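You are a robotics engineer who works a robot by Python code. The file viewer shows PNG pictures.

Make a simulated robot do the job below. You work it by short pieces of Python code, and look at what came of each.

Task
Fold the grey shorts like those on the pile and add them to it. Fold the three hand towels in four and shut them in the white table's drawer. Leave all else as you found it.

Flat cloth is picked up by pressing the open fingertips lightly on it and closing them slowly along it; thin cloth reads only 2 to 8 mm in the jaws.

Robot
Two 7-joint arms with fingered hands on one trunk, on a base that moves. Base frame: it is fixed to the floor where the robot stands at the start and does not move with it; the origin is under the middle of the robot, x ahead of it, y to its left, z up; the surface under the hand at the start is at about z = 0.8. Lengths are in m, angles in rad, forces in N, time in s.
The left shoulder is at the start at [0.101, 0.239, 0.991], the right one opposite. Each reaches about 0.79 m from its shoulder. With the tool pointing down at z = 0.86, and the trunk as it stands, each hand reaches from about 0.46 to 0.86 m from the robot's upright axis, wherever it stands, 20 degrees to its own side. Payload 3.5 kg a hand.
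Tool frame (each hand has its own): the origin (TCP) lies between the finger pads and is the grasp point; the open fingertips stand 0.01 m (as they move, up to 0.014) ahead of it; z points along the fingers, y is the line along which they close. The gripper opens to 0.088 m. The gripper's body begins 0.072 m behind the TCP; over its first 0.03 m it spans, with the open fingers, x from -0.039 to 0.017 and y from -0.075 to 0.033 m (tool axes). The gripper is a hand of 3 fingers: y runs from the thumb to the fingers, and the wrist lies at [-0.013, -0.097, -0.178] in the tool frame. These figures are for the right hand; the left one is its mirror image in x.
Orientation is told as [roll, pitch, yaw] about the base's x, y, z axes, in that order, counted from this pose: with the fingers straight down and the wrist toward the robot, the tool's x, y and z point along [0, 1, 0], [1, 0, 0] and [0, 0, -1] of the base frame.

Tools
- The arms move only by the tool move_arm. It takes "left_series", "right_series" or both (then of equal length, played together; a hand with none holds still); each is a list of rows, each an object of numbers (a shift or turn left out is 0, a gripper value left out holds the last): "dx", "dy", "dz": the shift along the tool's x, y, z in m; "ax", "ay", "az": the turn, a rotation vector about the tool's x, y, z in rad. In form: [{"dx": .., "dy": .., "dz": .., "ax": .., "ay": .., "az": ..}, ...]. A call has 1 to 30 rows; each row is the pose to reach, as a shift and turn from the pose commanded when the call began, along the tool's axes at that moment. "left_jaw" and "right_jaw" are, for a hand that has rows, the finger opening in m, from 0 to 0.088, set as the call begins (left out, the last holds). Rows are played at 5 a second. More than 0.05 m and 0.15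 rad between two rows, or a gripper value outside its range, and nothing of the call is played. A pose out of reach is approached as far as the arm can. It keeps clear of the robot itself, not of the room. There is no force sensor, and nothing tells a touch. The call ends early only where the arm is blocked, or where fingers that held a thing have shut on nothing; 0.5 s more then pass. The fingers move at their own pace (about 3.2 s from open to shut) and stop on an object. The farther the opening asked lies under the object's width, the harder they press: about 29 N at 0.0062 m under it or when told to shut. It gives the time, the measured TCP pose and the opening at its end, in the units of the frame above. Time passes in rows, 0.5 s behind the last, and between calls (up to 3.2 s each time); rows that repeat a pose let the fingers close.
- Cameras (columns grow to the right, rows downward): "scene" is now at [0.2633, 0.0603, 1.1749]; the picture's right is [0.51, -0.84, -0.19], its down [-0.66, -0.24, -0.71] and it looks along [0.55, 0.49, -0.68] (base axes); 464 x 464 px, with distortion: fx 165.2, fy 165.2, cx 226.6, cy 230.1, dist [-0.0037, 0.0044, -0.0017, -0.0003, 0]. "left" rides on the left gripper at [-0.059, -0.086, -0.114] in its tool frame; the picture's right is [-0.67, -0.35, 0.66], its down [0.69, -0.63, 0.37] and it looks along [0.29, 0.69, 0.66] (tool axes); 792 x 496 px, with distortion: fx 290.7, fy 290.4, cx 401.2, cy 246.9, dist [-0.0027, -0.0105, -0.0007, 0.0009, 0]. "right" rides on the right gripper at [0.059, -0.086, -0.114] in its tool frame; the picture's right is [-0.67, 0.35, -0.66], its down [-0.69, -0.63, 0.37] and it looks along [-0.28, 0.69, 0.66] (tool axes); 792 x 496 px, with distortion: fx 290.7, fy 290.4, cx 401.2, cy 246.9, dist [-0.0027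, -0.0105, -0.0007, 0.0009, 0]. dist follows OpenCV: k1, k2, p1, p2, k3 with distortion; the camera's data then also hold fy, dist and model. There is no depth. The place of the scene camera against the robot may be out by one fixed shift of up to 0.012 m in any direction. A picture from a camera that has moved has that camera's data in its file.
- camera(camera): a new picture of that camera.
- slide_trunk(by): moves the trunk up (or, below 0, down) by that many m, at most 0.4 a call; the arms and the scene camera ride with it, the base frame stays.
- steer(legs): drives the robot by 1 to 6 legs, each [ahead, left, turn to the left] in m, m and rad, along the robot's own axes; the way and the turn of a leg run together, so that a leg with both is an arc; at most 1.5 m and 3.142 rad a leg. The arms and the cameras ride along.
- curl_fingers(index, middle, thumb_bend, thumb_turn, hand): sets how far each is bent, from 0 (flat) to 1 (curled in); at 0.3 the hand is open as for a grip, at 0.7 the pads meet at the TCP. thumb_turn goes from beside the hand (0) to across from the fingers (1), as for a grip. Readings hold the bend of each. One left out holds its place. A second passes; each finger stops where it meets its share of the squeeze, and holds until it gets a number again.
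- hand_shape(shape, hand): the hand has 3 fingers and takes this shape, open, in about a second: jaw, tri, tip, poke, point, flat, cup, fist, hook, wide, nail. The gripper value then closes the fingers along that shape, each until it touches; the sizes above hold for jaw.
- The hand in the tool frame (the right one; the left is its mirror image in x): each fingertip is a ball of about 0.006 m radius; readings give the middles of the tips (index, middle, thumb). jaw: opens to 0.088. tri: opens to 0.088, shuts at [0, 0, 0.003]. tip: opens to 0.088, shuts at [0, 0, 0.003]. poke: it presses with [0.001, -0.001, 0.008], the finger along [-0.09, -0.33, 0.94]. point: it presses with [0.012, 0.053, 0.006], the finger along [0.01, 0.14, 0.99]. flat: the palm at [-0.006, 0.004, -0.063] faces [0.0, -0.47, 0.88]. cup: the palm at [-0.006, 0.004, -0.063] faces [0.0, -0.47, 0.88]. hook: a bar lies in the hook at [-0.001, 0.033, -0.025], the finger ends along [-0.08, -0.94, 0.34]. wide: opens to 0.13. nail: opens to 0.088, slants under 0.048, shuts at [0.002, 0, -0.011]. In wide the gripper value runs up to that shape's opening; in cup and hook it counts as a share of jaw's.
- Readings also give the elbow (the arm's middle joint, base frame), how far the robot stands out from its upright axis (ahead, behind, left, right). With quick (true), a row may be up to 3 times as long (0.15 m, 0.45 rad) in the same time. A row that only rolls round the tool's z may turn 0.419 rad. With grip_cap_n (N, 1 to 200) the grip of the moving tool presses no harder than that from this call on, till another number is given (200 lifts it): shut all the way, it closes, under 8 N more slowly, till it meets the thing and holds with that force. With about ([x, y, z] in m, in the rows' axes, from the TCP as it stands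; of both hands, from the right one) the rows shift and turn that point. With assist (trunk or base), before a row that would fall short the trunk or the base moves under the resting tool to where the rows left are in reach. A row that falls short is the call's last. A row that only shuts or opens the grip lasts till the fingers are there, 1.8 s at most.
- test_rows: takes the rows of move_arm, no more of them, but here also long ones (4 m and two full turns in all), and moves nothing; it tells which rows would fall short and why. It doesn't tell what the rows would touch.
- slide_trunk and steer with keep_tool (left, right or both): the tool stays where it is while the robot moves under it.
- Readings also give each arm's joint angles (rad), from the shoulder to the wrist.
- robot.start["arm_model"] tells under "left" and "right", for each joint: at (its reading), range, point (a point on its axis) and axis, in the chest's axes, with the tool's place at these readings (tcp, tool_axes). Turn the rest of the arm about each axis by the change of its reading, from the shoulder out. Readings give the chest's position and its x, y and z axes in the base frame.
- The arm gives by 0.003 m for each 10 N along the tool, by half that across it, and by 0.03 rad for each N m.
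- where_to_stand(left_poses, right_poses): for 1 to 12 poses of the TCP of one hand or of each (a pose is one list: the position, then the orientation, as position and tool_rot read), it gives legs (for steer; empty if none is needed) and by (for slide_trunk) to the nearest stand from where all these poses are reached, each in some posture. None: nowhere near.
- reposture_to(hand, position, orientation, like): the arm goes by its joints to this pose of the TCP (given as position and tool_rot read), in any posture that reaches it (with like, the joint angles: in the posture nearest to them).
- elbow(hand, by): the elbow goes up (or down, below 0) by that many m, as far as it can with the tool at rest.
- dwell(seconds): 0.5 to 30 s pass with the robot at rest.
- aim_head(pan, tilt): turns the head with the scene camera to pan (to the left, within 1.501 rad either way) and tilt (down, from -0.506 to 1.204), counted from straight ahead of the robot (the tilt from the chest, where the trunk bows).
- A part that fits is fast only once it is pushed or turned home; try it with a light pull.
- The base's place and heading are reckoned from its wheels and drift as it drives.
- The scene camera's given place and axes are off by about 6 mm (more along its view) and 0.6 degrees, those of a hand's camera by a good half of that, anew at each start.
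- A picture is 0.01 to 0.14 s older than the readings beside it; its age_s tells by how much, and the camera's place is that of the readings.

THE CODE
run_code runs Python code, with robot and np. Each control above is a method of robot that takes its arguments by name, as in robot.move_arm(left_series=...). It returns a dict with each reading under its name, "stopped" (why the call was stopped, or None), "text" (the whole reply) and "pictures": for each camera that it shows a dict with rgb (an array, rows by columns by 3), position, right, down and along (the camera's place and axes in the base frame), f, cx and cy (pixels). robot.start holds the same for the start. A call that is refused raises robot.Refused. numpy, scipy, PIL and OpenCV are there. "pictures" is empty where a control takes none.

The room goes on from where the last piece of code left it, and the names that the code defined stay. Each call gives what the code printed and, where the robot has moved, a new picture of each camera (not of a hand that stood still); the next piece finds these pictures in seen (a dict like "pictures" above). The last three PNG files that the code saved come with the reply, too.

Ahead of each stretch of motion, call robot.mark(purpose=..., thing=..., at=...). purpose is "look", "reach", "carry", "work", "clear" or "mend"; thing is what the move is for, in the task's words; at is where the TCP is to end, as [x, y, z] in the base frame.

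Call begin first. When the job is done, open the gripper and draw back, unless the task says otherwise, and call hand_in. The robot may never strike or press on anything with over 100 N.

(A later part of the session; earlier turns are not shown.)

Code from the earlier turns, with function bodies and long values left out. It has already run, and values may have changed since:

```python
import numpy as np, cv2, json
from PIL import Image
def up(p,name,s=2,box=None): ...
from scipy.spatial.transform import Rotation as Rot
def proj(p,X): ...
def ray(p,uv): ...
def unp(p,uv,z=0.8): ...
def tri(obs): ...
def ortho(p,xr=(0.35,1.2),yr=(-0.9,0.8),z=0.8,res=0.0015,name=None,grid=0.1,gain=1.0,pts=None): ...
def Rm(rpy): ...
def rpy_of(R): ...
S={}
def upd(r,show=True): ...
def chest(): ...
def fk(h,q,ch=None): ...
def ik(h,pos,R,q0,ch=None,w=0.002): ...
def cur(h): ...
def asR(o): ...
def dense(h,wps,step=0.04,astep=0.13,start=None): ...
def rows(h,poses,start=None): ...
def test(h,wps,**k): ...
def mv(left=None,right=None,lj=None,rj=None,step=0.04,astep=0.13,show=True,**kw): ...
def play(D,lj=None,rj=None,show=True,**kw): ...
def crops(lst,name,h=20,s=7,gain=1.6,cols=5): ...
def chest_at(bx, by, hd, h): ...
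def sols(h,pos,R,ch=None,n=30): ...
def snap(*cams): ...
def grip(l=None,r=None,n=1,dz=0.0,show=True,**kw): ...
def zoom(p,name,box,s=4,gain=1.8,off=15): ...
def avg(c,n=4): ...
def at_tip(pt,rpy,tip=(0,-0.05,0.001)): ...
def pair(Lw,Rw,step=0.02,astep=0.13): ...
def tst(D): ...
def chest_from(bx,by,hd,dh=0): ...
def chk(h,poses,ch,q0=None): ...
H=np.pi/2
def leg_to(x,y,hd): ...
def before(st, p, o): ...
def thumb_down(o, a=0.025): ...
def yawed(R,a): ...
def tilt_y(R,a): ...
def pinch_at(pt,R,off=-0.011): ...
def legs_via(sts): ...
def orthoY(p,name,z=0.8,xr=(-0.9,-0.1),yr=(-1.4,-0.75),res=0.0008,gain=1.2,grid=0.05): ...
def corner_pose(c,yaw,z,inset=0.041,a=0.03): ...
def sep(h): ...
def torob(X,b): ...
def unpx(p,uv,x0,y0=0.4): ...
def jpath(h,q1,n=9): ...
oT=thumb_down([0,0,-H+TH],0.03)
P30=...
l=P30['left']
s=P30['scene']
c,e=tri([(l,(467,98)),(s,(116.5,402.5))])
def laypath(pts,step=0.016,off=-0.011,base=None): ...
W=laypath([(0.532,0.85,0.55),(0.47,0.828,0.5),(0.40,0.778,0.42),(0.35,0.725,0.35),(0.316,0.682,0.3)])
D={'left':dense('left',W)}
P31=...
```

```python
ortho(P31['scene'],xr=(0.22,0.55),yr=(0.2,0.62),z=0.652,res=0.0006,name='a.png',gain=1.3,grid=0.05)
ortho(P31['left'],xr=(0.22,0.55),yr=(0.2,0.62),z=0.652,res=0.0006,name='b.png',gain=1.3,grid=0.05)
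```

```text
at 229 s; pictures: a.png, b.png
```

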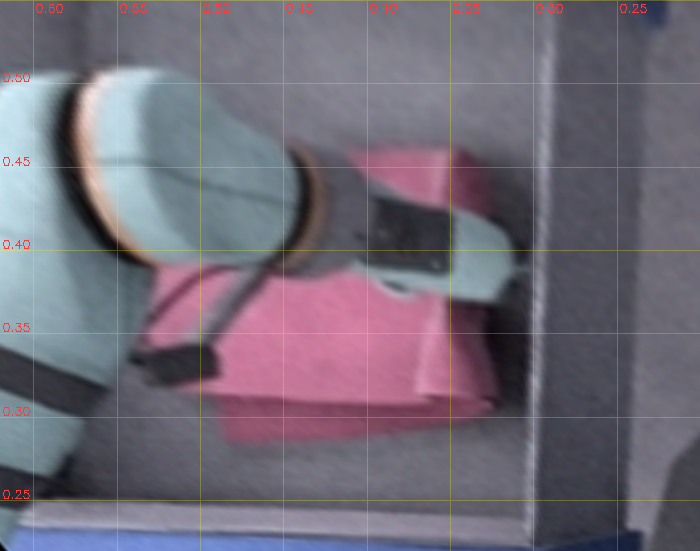

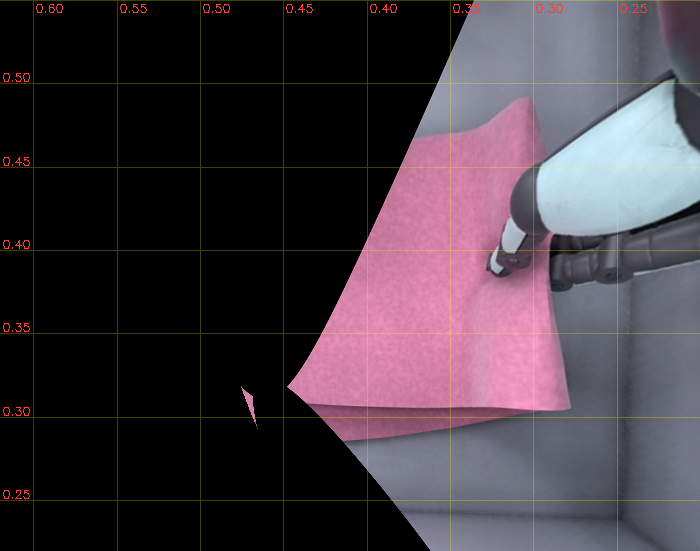

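```python
p,R=cur('left')
mv(left=[(p+[0,0,-0.006],None,0.006)],show=False)
robot.mark(purpose='clear',thing='pink hand towel',at=[0.39,0.42,0.83])
grip(l=0.036,n=7,show=False)
W=[(p+[0,0.003,0.04],None,0.015),([0.385,0.35,0.79],[0,0,-1.4],0.03),([0.39,0.46,0.83],[0,0,-0.7],0.03)]
D={'left':dense('left',W)}
if tst(D):
    play(D)
    P32={c:avg(c,4) for c in('scene','left')}
    ortho(P32['scene'],xr=(0.22,0.55),yr=(0.2,0.62),z=0.655,res=0.0006,name='a.png',gain=1.3,grid=0.05)
    ortho(P32['left'],xr=(0.22,0.55),yr=(0.2,0.62),z=0.655,res=0.0006,name='b.png',gain=1.3,grid=0.05)
```

```text
t 237.3 stopped None
  left [0.3901, 0.4595, 0.8307] [0.002, -0.004, -0.705] gap 0.0359 q [-0.555, 0.773, 0.651, 1.939, -2.039, 1.534, 1.665] elb [0.053, 0.434, 1.002]
  right [0.6201, -0.33, 0.9602] [-0.002, 0.003, 0.403] gap 0.0817 q [0.935, 1.489, -0.866, 2.019, 1.564, -1.011, 0.696] elb [0.303, -0.546, 1.17]
  base [0.1418, -0.0229, -0.033] trunk [-0.24, 0.215] chest [0.1467, -0.0239, 1.1636] [0.9917, -0.0353, -0.1236] out [0.56, 0.25, 0.62, 0.58]
at 238 s; pictures: scene, left, a.png, b.png
```

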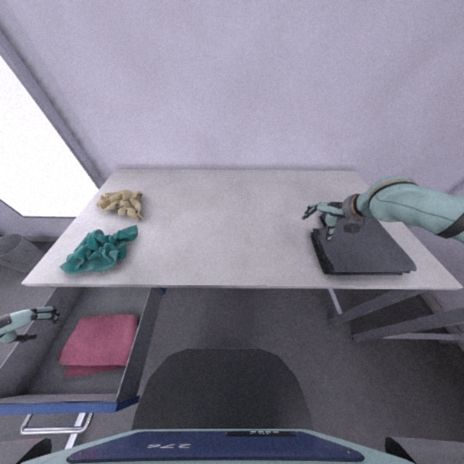

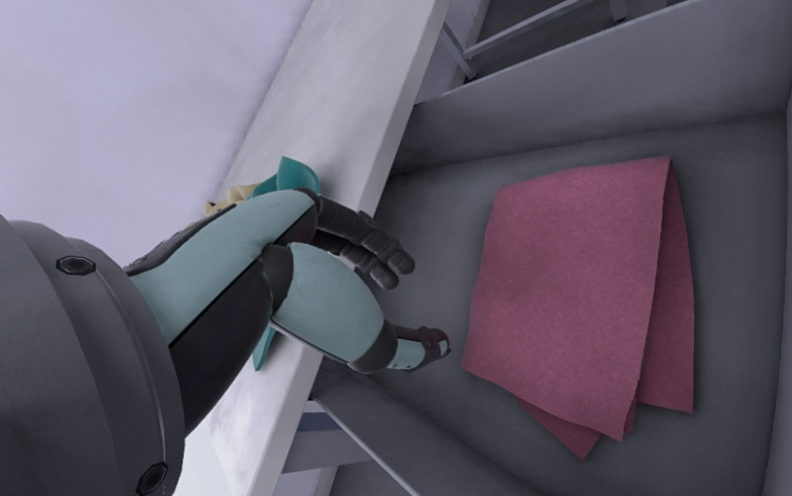

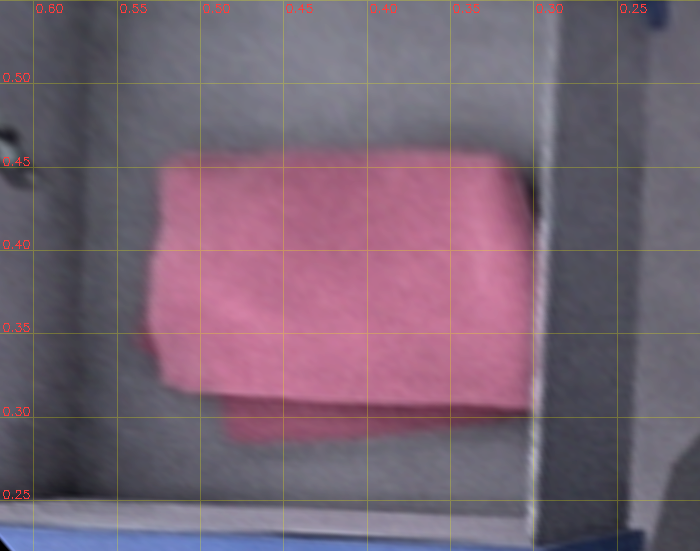

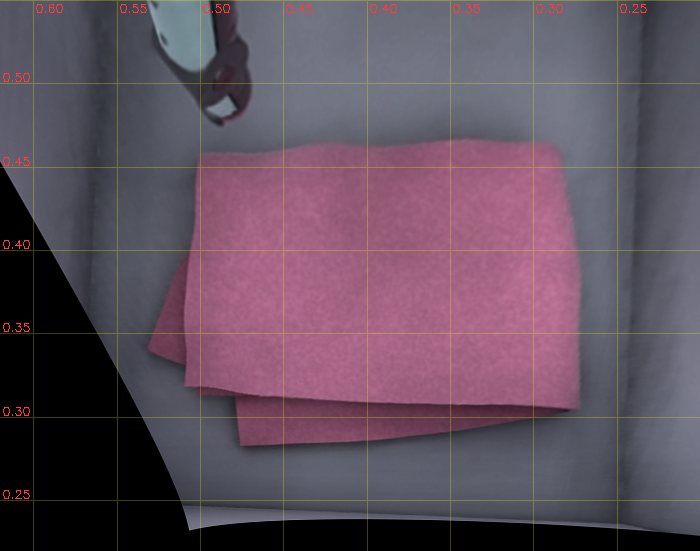

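```python
print(unp(P32['left'],[(693,412),(694,300),(633,402),(621,440),(584,458),(652,300)],0.65))
oC=Rot.from_euler('y',0.33).as_matrix()@thumb_down([0,0,-H],0.09)
print(oC.round(2))
chk('left',[([0.295,0.43,0.72],oC),([0.295,0.43,0.655],oC)],chest())
for s_ in sols('left',[0.297,0.43,0.655],[0,0,H],None,25)[:6]:print(s_)
test('left',[([0.33,0.43,0.78],oC),([0.295,0.43,0.70],oC),([0.295,0.43,0.655],oC)])
```

```text
[[0.2824 0.4755 0.65  ]
 [0.2857 0.3985 0.65  ]
 [0.3149 0.4808 0.65  ]
 [0.3193 0.5091 0.65  ]
 [0.3403 0.5314 0.65  ]
 [0.3096 0.4022 0.65  ]]
[[ 0.95  0.03 -0.32]
 [ 0.   -1.   -0.09]
 [-0.32  0.09 -0.94]]
  left [0.295 0.43  0.72 ] err 0.000 0.00 marg 0.79 [-0.36  1.02  0.03  1.49 -1.99  1.91  0.74] elb [0.12 0.47 1.02]
  left [0.295 0.43  0.655] err 0.000 0.00 marg 0.82 [-0.22  0.92 -0.1   1.24 -2.05  1.85  0.62] elb [0.15 0.45 0.98]
(0.47, [0.75, 1.28, -2.09, 2.02, 0.75, -1.52, -2.52], [0.32, 0.48, 1.08])
(0.16, [-0.41, -0.24, 0.54, 2.01, -0.09, -1.3, 1.43], [0.07, 0.16, 0.89])
(0.05, [1.01, -0.35, 2.47, 2.01, 0.21, -0.79, -0.44], [0.38, 0.09, 0.95])
(0.05, [1.01, -0.35, 2.47, 2.01, 0.21, -0.79, -0.44], [0.38, 0.09, 0.95])
(0.05, [-0.06, 1.28, -1.04, 2.02, 2.81, 1.68, -0.84], [0.19, 0.5, 1.05])
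(0.05, [-0.32, -0.35, 0.67, 2.01, 2.34, 1.22, -2.56], [0.09, 0.13, 0.89])
every row is in reach
left fingertips at the last pose, as now bent (base frame): [[0.29, 0.406, 0.655], [0.303, 0.406, 0.651], [0.293, 0.455, 0.65]]
at 240 s; pictures: scene
```

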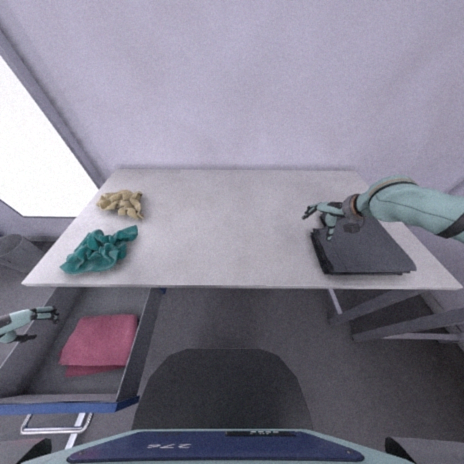

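```python
robot.mark(purpose='mend',thing='pink hand towel',at=[0.295,0.432,0.655])
mv(left=[([0.335,0.435,0.76],oC,0.03),([0.303,0.432,0.70],oC,0.02),([0.295,0.432,0.672],oC,0.012)],lj=0.048)
p=avg('left',3);zoom(p,'a.png',(330,170,630,470),3,1.6,10)
ortho(p,xr=(0.23,0.38),yr=(0.35,0.55),z=0.648,res=0.0003,name='b.png',gain=1.4,grid=0.025)
```

```text
t 243.4 stopped None
  left [0.2946, 0.4322, 0.6718] [-0.333, -0.084, -1.534] gap 0.0467 q [-0.267, 0.997, -0.119, 1.321, -1.939, 1.796, 0.682] elb [0.143, 0.467, 1.001]
  right [0.6201, -0.3299, 0.9603] [-0.002, 0.003, 0.403] gap 0.0817 q [0.935, 1.489, -0.866, 2.021, 1.562, -1.009, 0.696] elb [0.303, -0.546, 1.171]
  base [0.1418, -0.0229, -0.033] trunk [-0.24, 0.215] chest [0.1469, -0.0239, 1.164] [0.9917, -0.0353, -0.1235] out [0.56, 0.25, 0.63, 0.58]
at 244 s; pictures: scene, left, a.png, b.png
```

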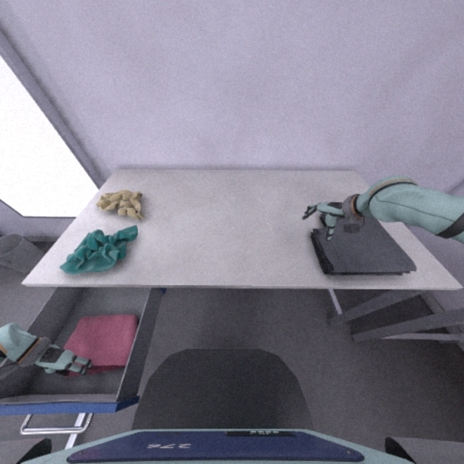

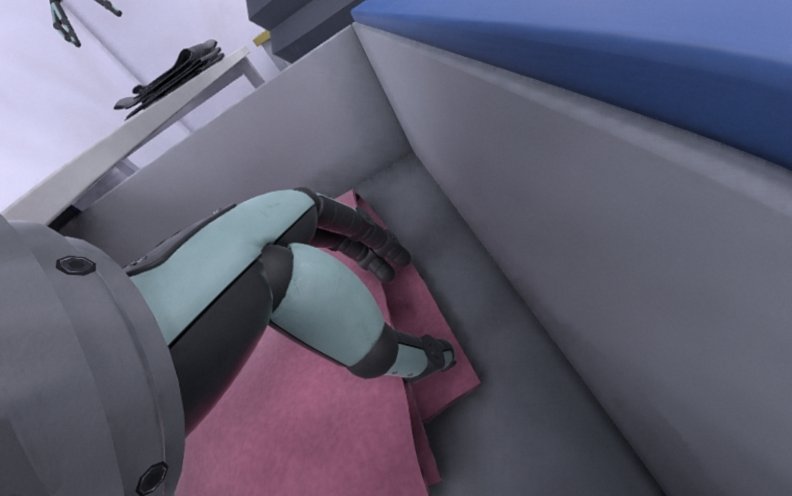

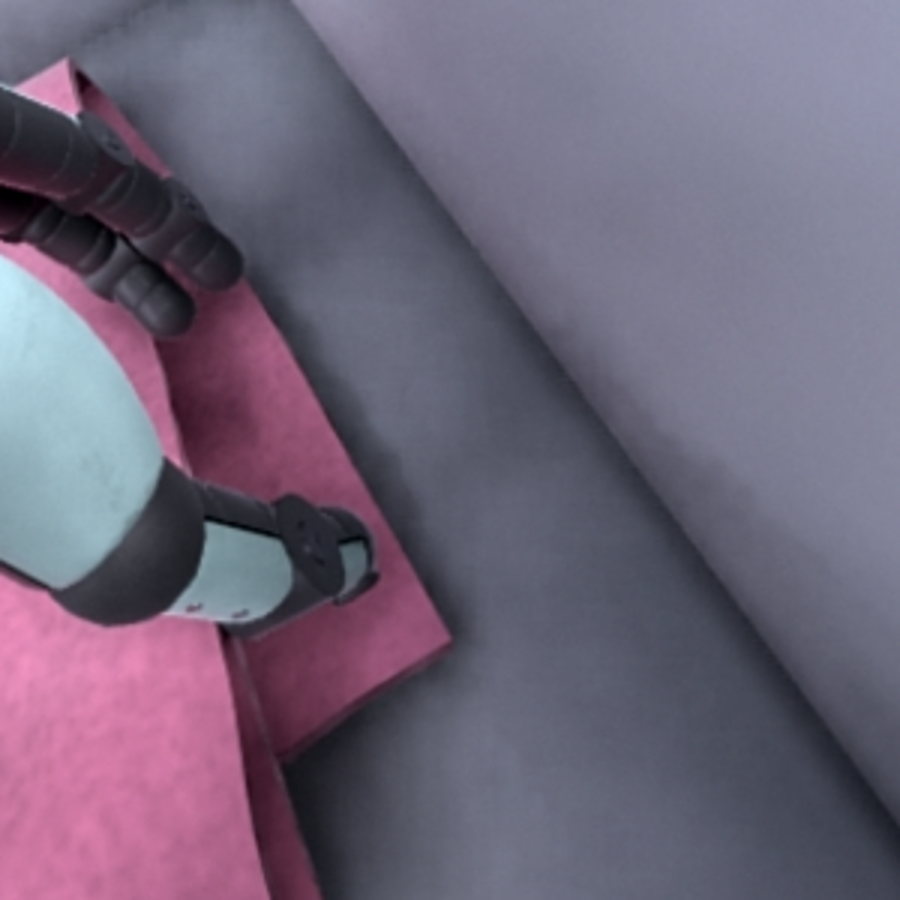

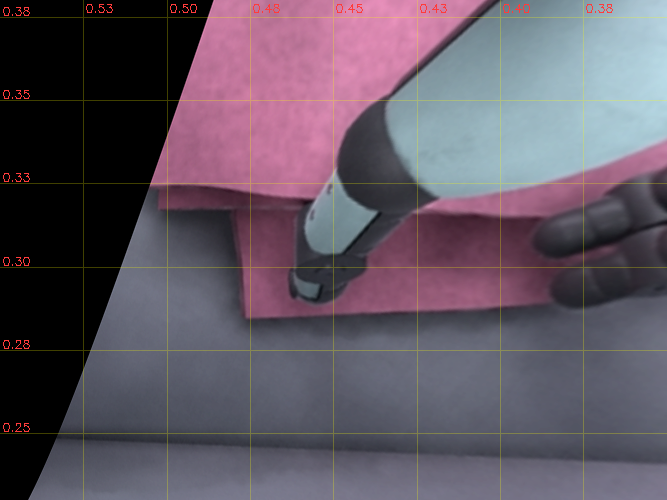

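```python
mv(left=[([0.296,0.43,0.654],oC,0.006)])
grip(l=0,n=9,dz=0.0015);print(sep('left'),S['left_fingertips'])
zoom(avg('left',3),'a.png',(330,170,630,470),3,1.6,10)
```

```text
t 246.5 stopped None
  left [0.2979, 0.4309, 0.6585] [-0.333, -0.075, -1.543] gap 0.0471 q [-0.22, 0.976, -0.159, 1.262, -1.953, 1.785, 0.661] elb [0.153, 0.463, 0.993]
  right [0.6198, -0.3316, 0.9597] [0.0, 0.002, 0.403] gap 0.0817 q [0.934, 1.487, -0.867, 2.019, 1.562, -1.009, 0.696] elb [0.303, -0.546, 1.171]
  base [0.1418, -0.0229, -0.033] trunk [-0.24, 0.215] chest [0.1464, -0.0259, 1.1642] [0.9918, -0.0351, -0.123] out [0.56, 0.25, 0.63, 0.58]
  OFF left [0.0019 0.0009 0.0045] 0.01
t 250.7 stopped None
  left [0.2973, 0.4303, 0.6566] [-0.333, -0.082, -1.545] gap 0.003 q [-0.218, 0.972, -0.164, 1.255, -1.951, 1.787, 0.654] elb [0.153, 0.462, 0.991]
  right [0.62, -0.331, 0.9599] [-0.002, 0.002, 0.403] gap 0.0817 q [0.935, 1.487, -0.867, 2.019, 1.562, -1.009, 0.696] elb [0.303, -0.546, 1.171]
  base [0.1418, -0.0229, -0.033] trunk [-0.24, 0.215] chest [0.1466, -0.0252, 1.1641] [0.9918, -0.0351, -0.1232] out [0.56, 0.25, 0.63, 0.58]
(0.0135, -0.0028) [[-0.0063, 0.0017, 0.0026], [0.0093, 0.0062, 0.0002], [-0.0023, -0.0095, 0.0024]]
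at 251 s; pictures: scene, left, a.png
```

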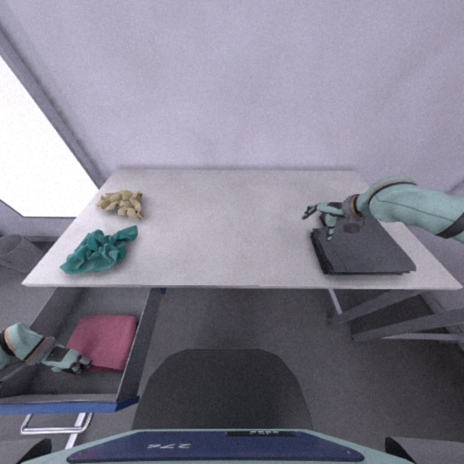

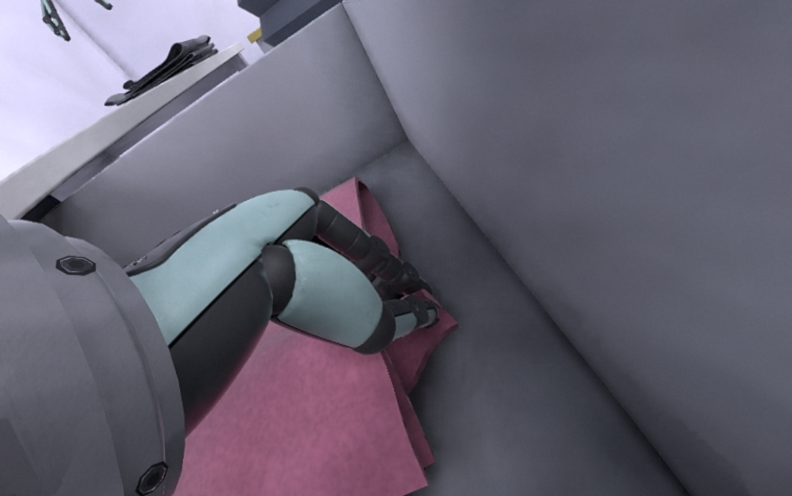

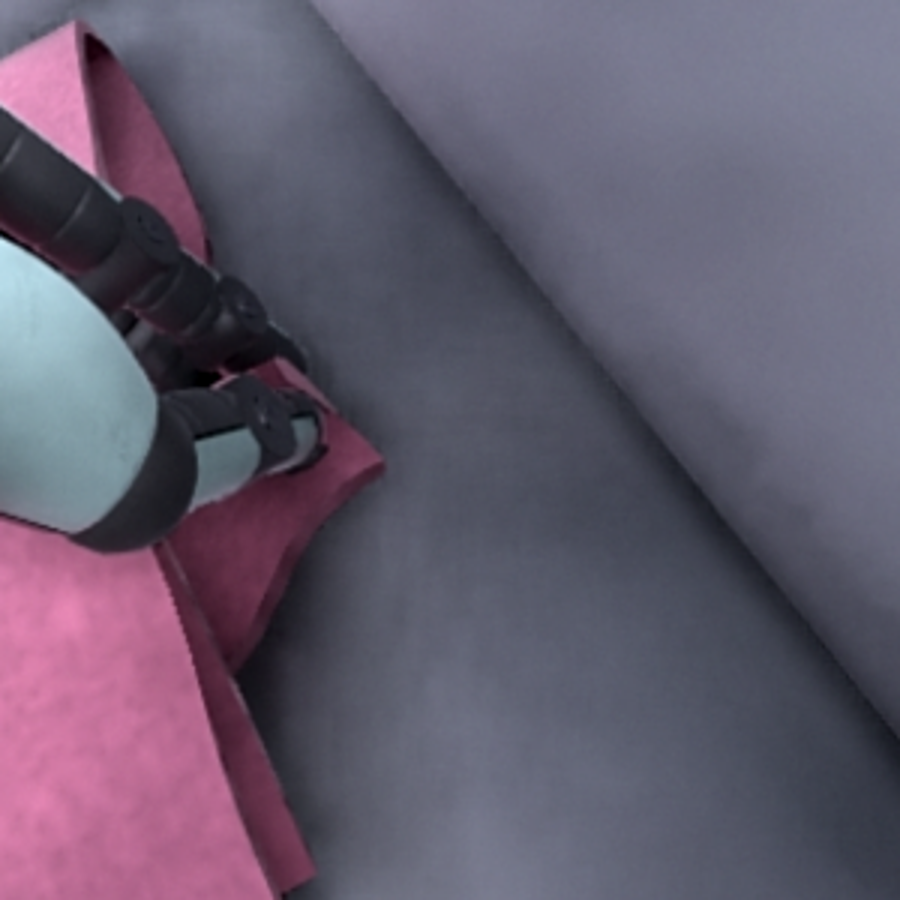

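```python
robot.mark(purpose='mend',thing='pink hand towel',at=[0.42,0.40,1.15])
W=[([0.30,0.43,0.69],None,0.012),([0.335,0.43,0.80],None,0.025),([0.38,0.43,0.98],[0,0,-1.3],0.035),([0.44,0.40,1.15],[0,-0.3,-0.9],0.035)]
D={'left':dense('left',W)}
if tst(D):
    play(D);print(sep('left'))
```

```text
t 255.6 stopped None
  left [0.4373, 0.4006, 1.1464] [0.005, -0.302, -0.899] gap 0.0021 q [-0.314, 1.206, 1.171, 1.976, -1.597, 1.937, 1.951] elb [0.148, 0.505, 1.089]
  right [0.6201, -0.3298, 0.9603] [-0.002, 0.003, 0.403] gap 0.0817 q [0.934, 1.489, -0.866, 2.021, 1.562, -1.009, 0.696] elb [0.302, -0.546, 1.171]
  base [0.1418, -0.0229, -0.033] trunk [-0.24, 0.215] chest [0.1471, -0.0237, 1.1642] [0.9917, -0.0353, -0.1235] out [0.56, 0.25, 0.61, 0.58]
  OFF left [-0.0027  0.0006 -0.0036] 0.006
(0.0152, -0.0027)
at 256 s; pictures: scene, left
```

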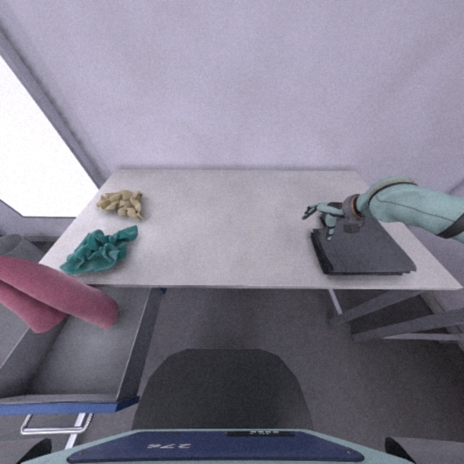

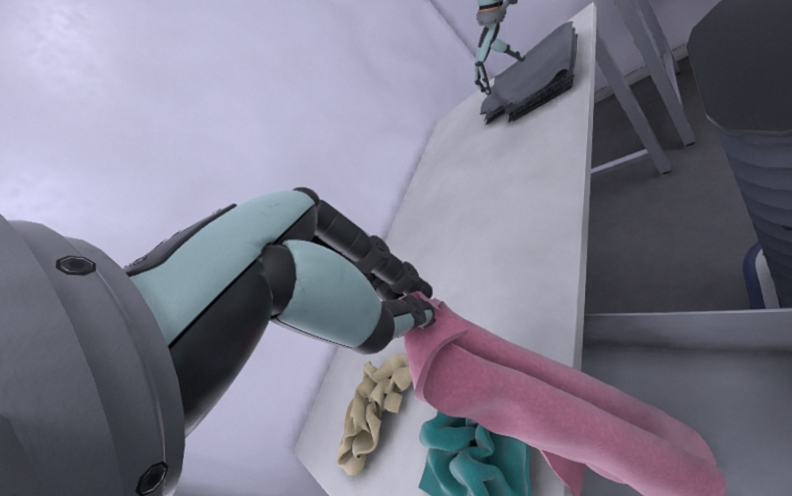

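```python
robot.mark(purpose='mend',thing='pink hand towel',at=[0.64,0.06,1.33])
W=[([0.46,0.37,1.29],[0,-0.6,-0.8],0.035),([0.54,0.22,1.335],[0,-0.7,-0.7],0.035),([0.65,0.06,1.335],[0,-0.7,-0.7],0.03)]
D={'left':dense('left',W)}
if tst(D):
    play(D);print(sep('left'))
    P33={c:avg(c,2) for c in('scene','left','right')};zoom(P33['scene'],'a.png',(100,60,300,290),4,1.2,0)
```

```text
t 260.6 stopped None
  left [0.6498, 0.0576, 1.335] [-0.002, -0.696, -0.707] gap 0.0021 q [1.391, 0.688, -0.044, 1.936, -2.704, 1.843, 2.946] elb [0.498, 0.313, 1.152]
  right [0.6201, -0.3307, 0.9601] [-0.002, 0.003, 0.403] gap 0.0817 q [0.934, 1.496, -0.864, 2.028, 1.562, -1.007, 0.7] elb [0.301, -0.547, 1.172]
  base [0.1418, -0.0229, -0.033] trunk [-0.24, 0.215] chest [0.1488, -0.0249, 1.1636] [0.9915, -0.0351, -0.1255] out [0.56, 0.25, 0.42, 0.58]
(0.0136, -0.0012)
at 261 s; pictures: scene, left, a.png
```

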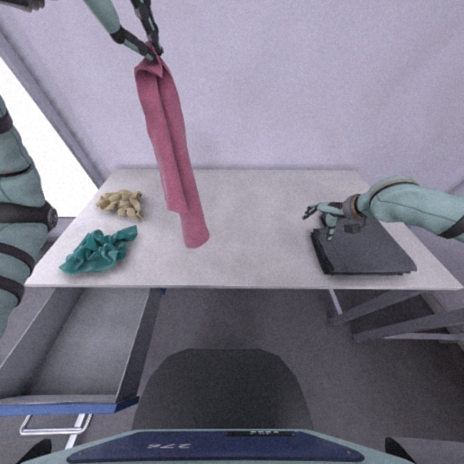

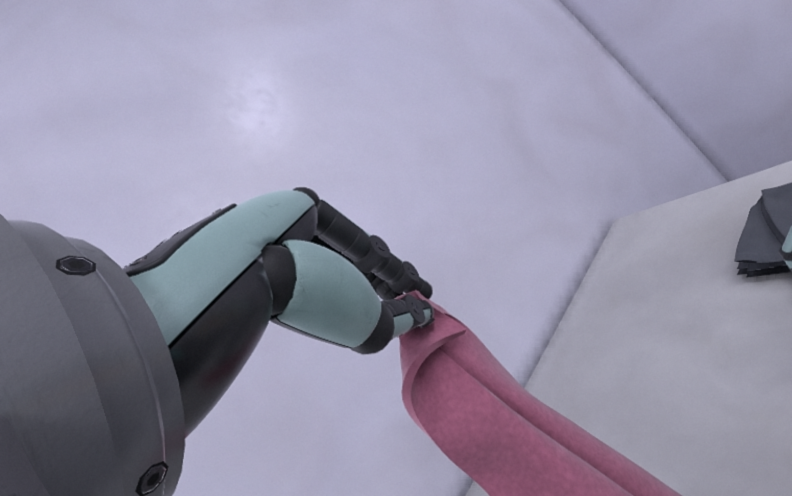

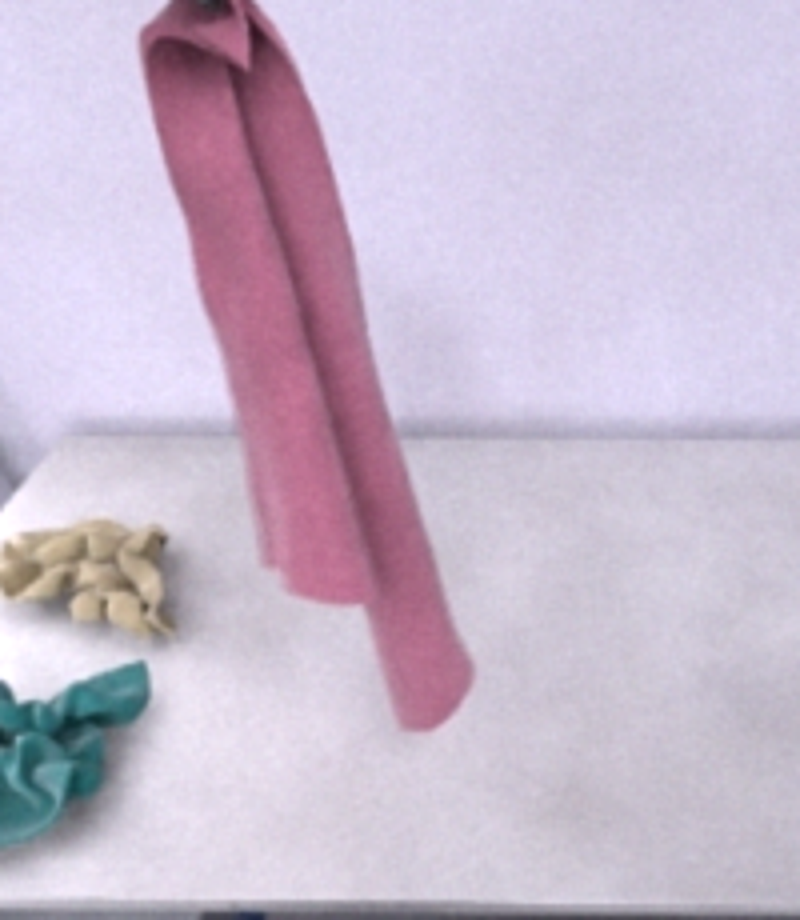

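```python
P33={c:avg(c,3) for c in('scene','left','right')};zoom(P33['scene'],'a.png',(140,160,240,260),9,1.5,30);up(P33['right'],'b.png',1.2)
```

```text
at 265 s; pictures: a.png, b.png
```

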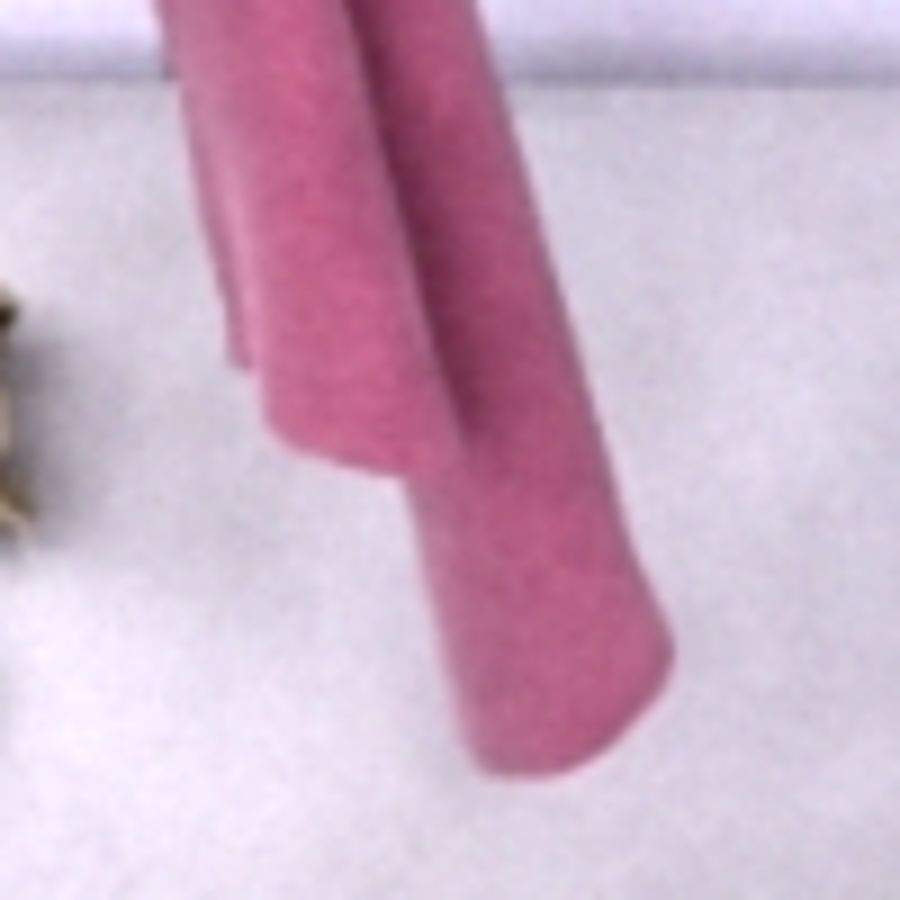

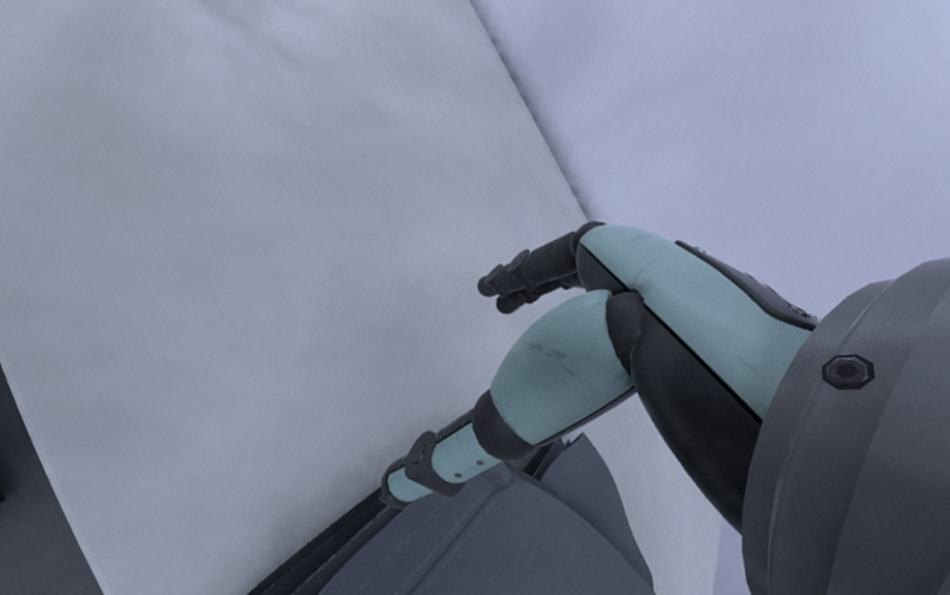

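```python
robot.mark(purpose='mend',thing='pink hand towel',at=[0.53,0.22,1.0])
W=[([0.71,-0.04,1.33],[0,-0.7,-1.0],0.025),([0.685,0.0,1.27],[0,-0.6,-1.05],0.02),([0.60,0.12,1.13],[0,-0.4,-1.15],0.028),([0.53,0.23,1.0],[0,-0.15,-1.25],0.028)]
D={'left':dense('left',W)}
if tst(D):
    play(D);print(sep('left'))
    P34={c:avg(c,3) for c in('scene','left','right')}
    ortho(P34['scene'],xr=(0.45,0.9),yr=(-0.3,0.35),z=0.81,res=0.0007,name='a.png',gain=1.2,grid=0.05)
    ortho(P34['left'],xr=(0.45,0.9),yr=(-0.3,0.35),z=0.81,res=0.0007,name='b.png',gain=1.2,grid=0.05)
```

```text
t 270.2 stopped None
  left [0.5288, 0.2294, 0.9991] [0.002, -0.159, -1.246] gap 0.0023 q [0.311, 0.925, 0.236, 2.157, -2.096, 1.901, 2.005] elb [0.288, 0.45, 0.992]
  right [0.6201, -0.3301, 0.9603] [-0.002, 0.003, 0.403] gap 0.0817 q [0.934, 1.492, -0.866, 2.025, 1.562, -1.009, 0.698] elb [0.302, -0.546, 1.171]
  base [0.1418, -0.0229, -0.033] trunk [-0.24, 0.215] chest [0.1477, -0.0241, 1.1638] [0.9916, -0.0353, -0.1243] out [0.56, 0.25, 0.56, 0.58]
(0.0125, -0.0012)
at 271 s; pictures: scene, left, a.png, b.png
```

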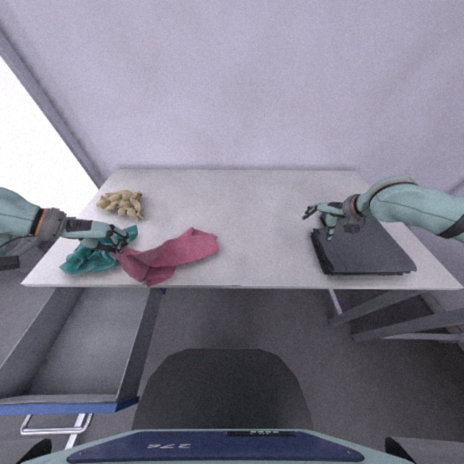

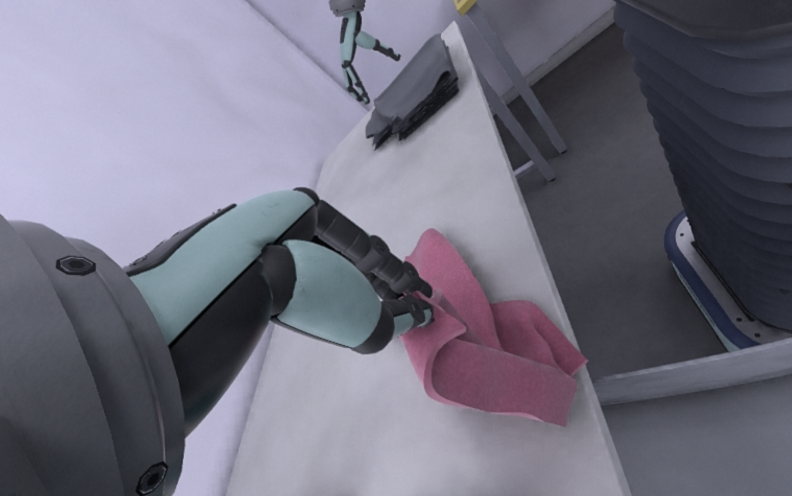

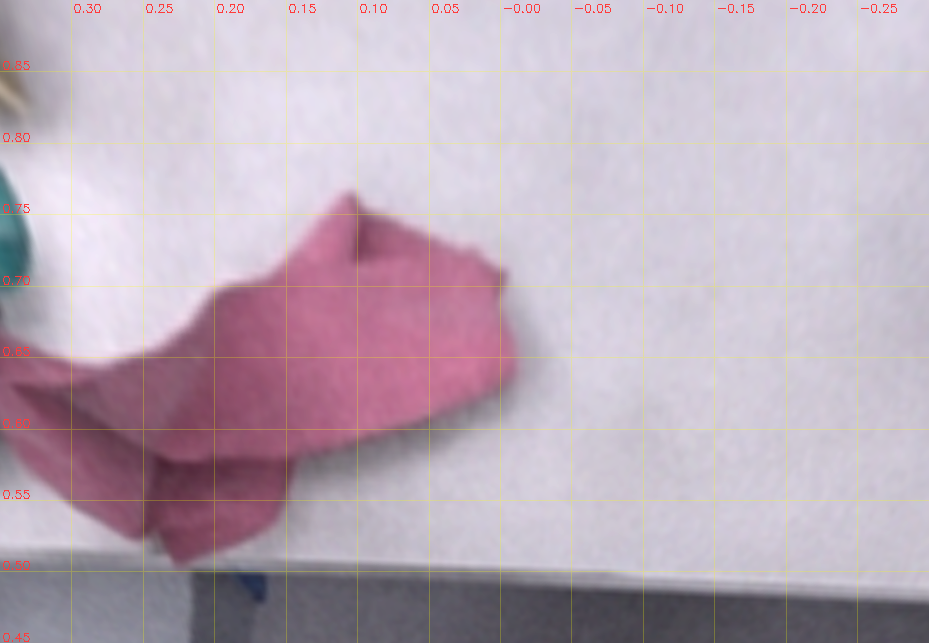

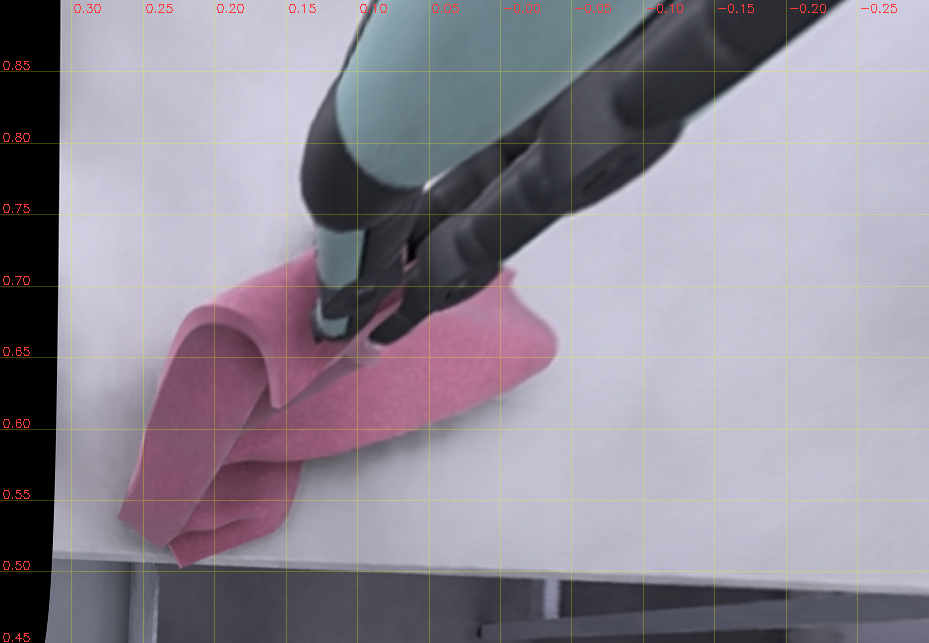

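```python
robot.mark(purpose='reach',thing='pink hand towel',at=[0.74,0.03,0.92])
D={'right':dense('right',[([0.74,-0.03,0.92],[0,0,0.9])],0.04)}
if tst(D):
    play(D,rj=0.045)
    P35={c:avg(c,3) for c in('scene','right')};zoom(P35['right'],'a.png',(120,40,520,400),2.6,1.6,10)
```

```text
t 273.9 stopped None
  left [0.5297, 0.2305, 0.9987] [0.003, -0.153, -1.244] gap 0.0023 q [0.312, 0.929, 0.234, 2.161, -2.1, 1.902, 2.009] elb [0.289, 0.45, 0.994]
  right [0.7422, -0.0303, 0.921] [-0.002, -0.003, 0.899] gap 0.0446 q [1.34, 0.487, -1.025, 1.204, 1.571, -1.143, 0.288] elb [0.484, -0.318, 1.094]
  base [0.1418, -0.0229, -0.033] trunk [-0.24, 0.215] chest [0.1489, -0.0231, 1.1638] [0.9915, -0.0353, -0.1254] out [0.65, 0.25, 0.56, 0.35]
at 274 s; pictures: scene, right, a.png
```

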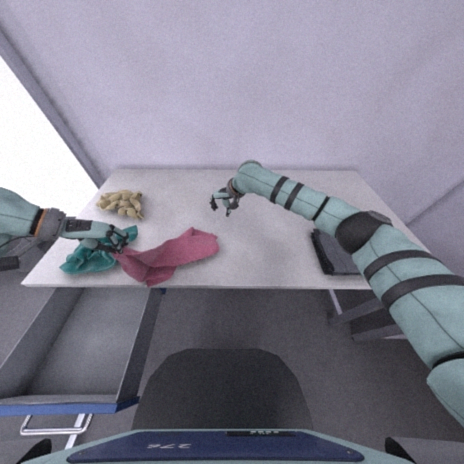

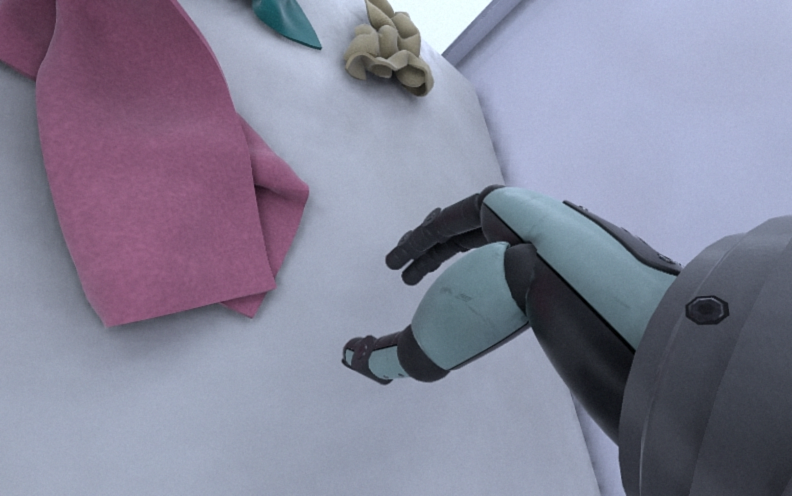

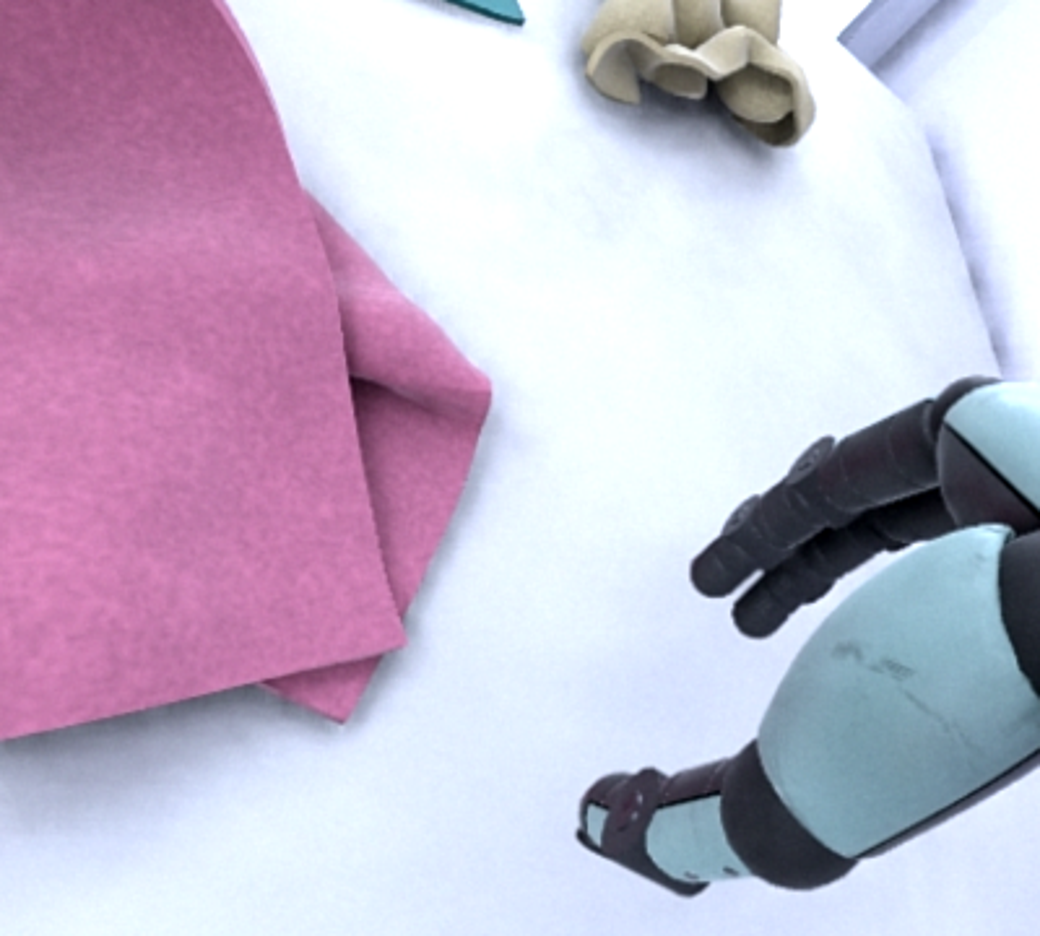

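```python
rr=P35['right'];sc=P35['scene']
print('D',tri([(rr,(276,287)),(sc,(211,234.5))]),unp(rr,[(276,287)],0.812),'C',unp(rr,[(250,318)],0.804))
E=[(276,287),(266,245),(256,195),(247,145),(234,105),(220,70),(200,32),(180,0)]
for z in(0.812,0.83,0.85,0.88):print(z,unp(rr,E,z)[:,:2].tolist())
im=cv2.resize(sc['rgb'][200:300,100:240],None,fx=8,fy=8,interpolation=cv2.INTER_CUBIC)
for z,col in((0.812,(255,255,0)),(0.83,(0,255,0)),(0.85,(0,255,255)),(0.88,(0,0,255))):
    for q in proj(sc,unp(rr,E,z)): cv2.circle(im,(int((q[0]-100+.5)*8),int((q[1]-200+.5)*8)),3,col,-1)
Image.fromarray(im).save('a.png')
ortho(rr,xr=(0.5,0.85),yr=(-0.1,0.3),z=0.81,res=0.0005,name='b.png',gain=1.4,grid=0.05)
```

```text
D (array([0.7347, 0.0191, 0.7845]), [0.0047, 0.0047]) [[0.7221 0.0062 0.812 ]] C [[ 0.7068 -0.0157  0.804 ]]
0.812 [[0.7221, 0.0062], [0.7138, 0.0402], [0.7046, 0.084], [0.6953, 0.1321], [0.6824, 0.1714], [0.6684, 0.2061], [0.6488, 0.2421], [0.6294, 0.2709]]
0.83 [[0.7156, 0.0007], [0.708, 0.032], [0.6995, 0.0722], [0.691, 0.1165], [0.6791, 0.1526], [0.6662, 0.1844], [0.6482, 0.2175], [0.6304, 0.2439]]
0.85 [[0.7084, -0.0053], [0.7015, 0.0228], [0.6939, 0.0591], [0.6861, 0.099], [0.6755, 0.1316], [0.6638, 0.1603], [0.6476, 0.1901], [0.6315, 0.214]]
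0.88 [[0.6975, -0.0145], [0.6917, 0.0091], [0.6854, 0.0394], [0.6789, 0.0729], [0.6699, 0.1001], [0.6602, 0.1242], [0.6466, 0.1491], [0.6332, 0.1691]]
at 274 s; pictures: a.png, b.png
```

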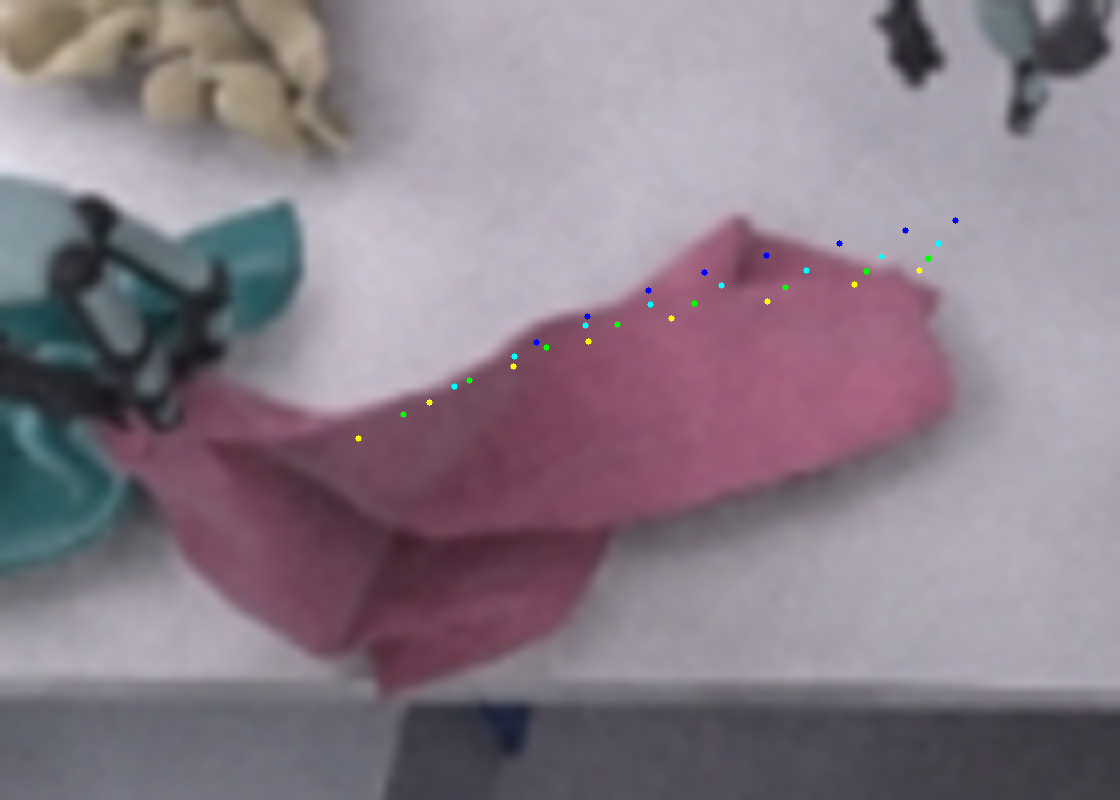

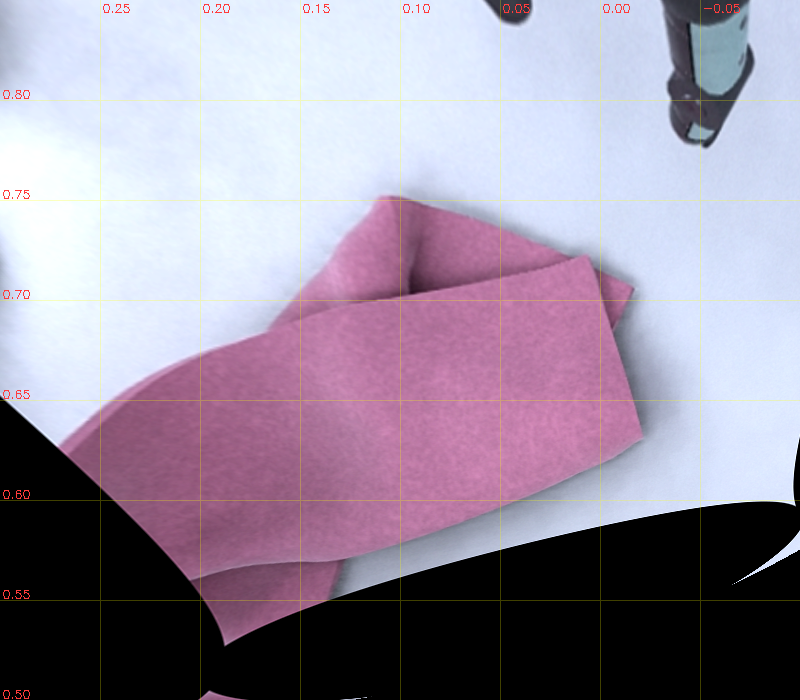

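```python
robot.mark(purpose='reach',thing='pink hand towel',at=[0.71,0.045,0.83])
upd(robot.steer(legs=[[0.085,0,0]],keep_tool='left'))
oS=Rm([0,0.45,0.2]);ft=(-0.002,0.028,0.004)
W=[at_tip([0.75,0.05,0.87],[0,0.45,0.2],ft)+(0.03,),at_tip([0.738,0.052,0.822],[0,0.45,0.2],ft)+(0.015,)]
D={'right':dense('right',W)}
if tst(D):
    play(D)
    P36={c:avg(c,3) for c in('scene','right')};zoom(P36['right'],'a.png',(220,130,520,420),3.2,1.6,10)
```

```text
t 276.6 stopped None
  left [0.5272, 0.2298, 0.9988] [0.003, -0.152, -1.244] gap 0.0023 q [0.052, 0.883, 0.475, 2.429, -2.044, 1.96, 2.039] elb [0.301, 0.451, 0.977]
  right [0.8246, -0.0337, 0.9206] [-0.002, -0.004, 0.901] gap 0.0446 q [1.342, 0.485, -1.025, 1.203, 1.571, -1.143, 0.286] elb [0.567, -0.322, 1.094]
  base [0.2201, -0.0314, -0.038] trunk [-0.24, 0.215] chest [0.2311, -0.0269, 1.1634] [0.9915, -0.0347, -0.1258] out [0.65, 0.26, 0.56, 0.35]
t 279.4 stopped None
  left [0.5266, 0.2299, 0.9989] [0.004, -0.154, -1.244] gap 0.0023 q [0.054, 0.883, 0.473, 2.431, -2.044, 1.96, 2.04] elb [0.301, 0.451, 0.977]
  right [0.7143, 0.0499, 0.8379] [0.002, 0.452, 0.202] gap 0.0446 q [1.45, 0.15, -1.312, 1.065, 1.627, -1.567, 1.456] elb [0.567, -0.214, 1.09]
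  base [0.2201, -0.0314, -0.038] trunk [-0.24, 0.215] chest [0.2305, -0.0262, 1.1634] [0.9915, -0.0347, -0.1252] out [0.56, 0.26, 0.56, 0.3]
at 279 s; pictures: scene, right, left, a.png
```

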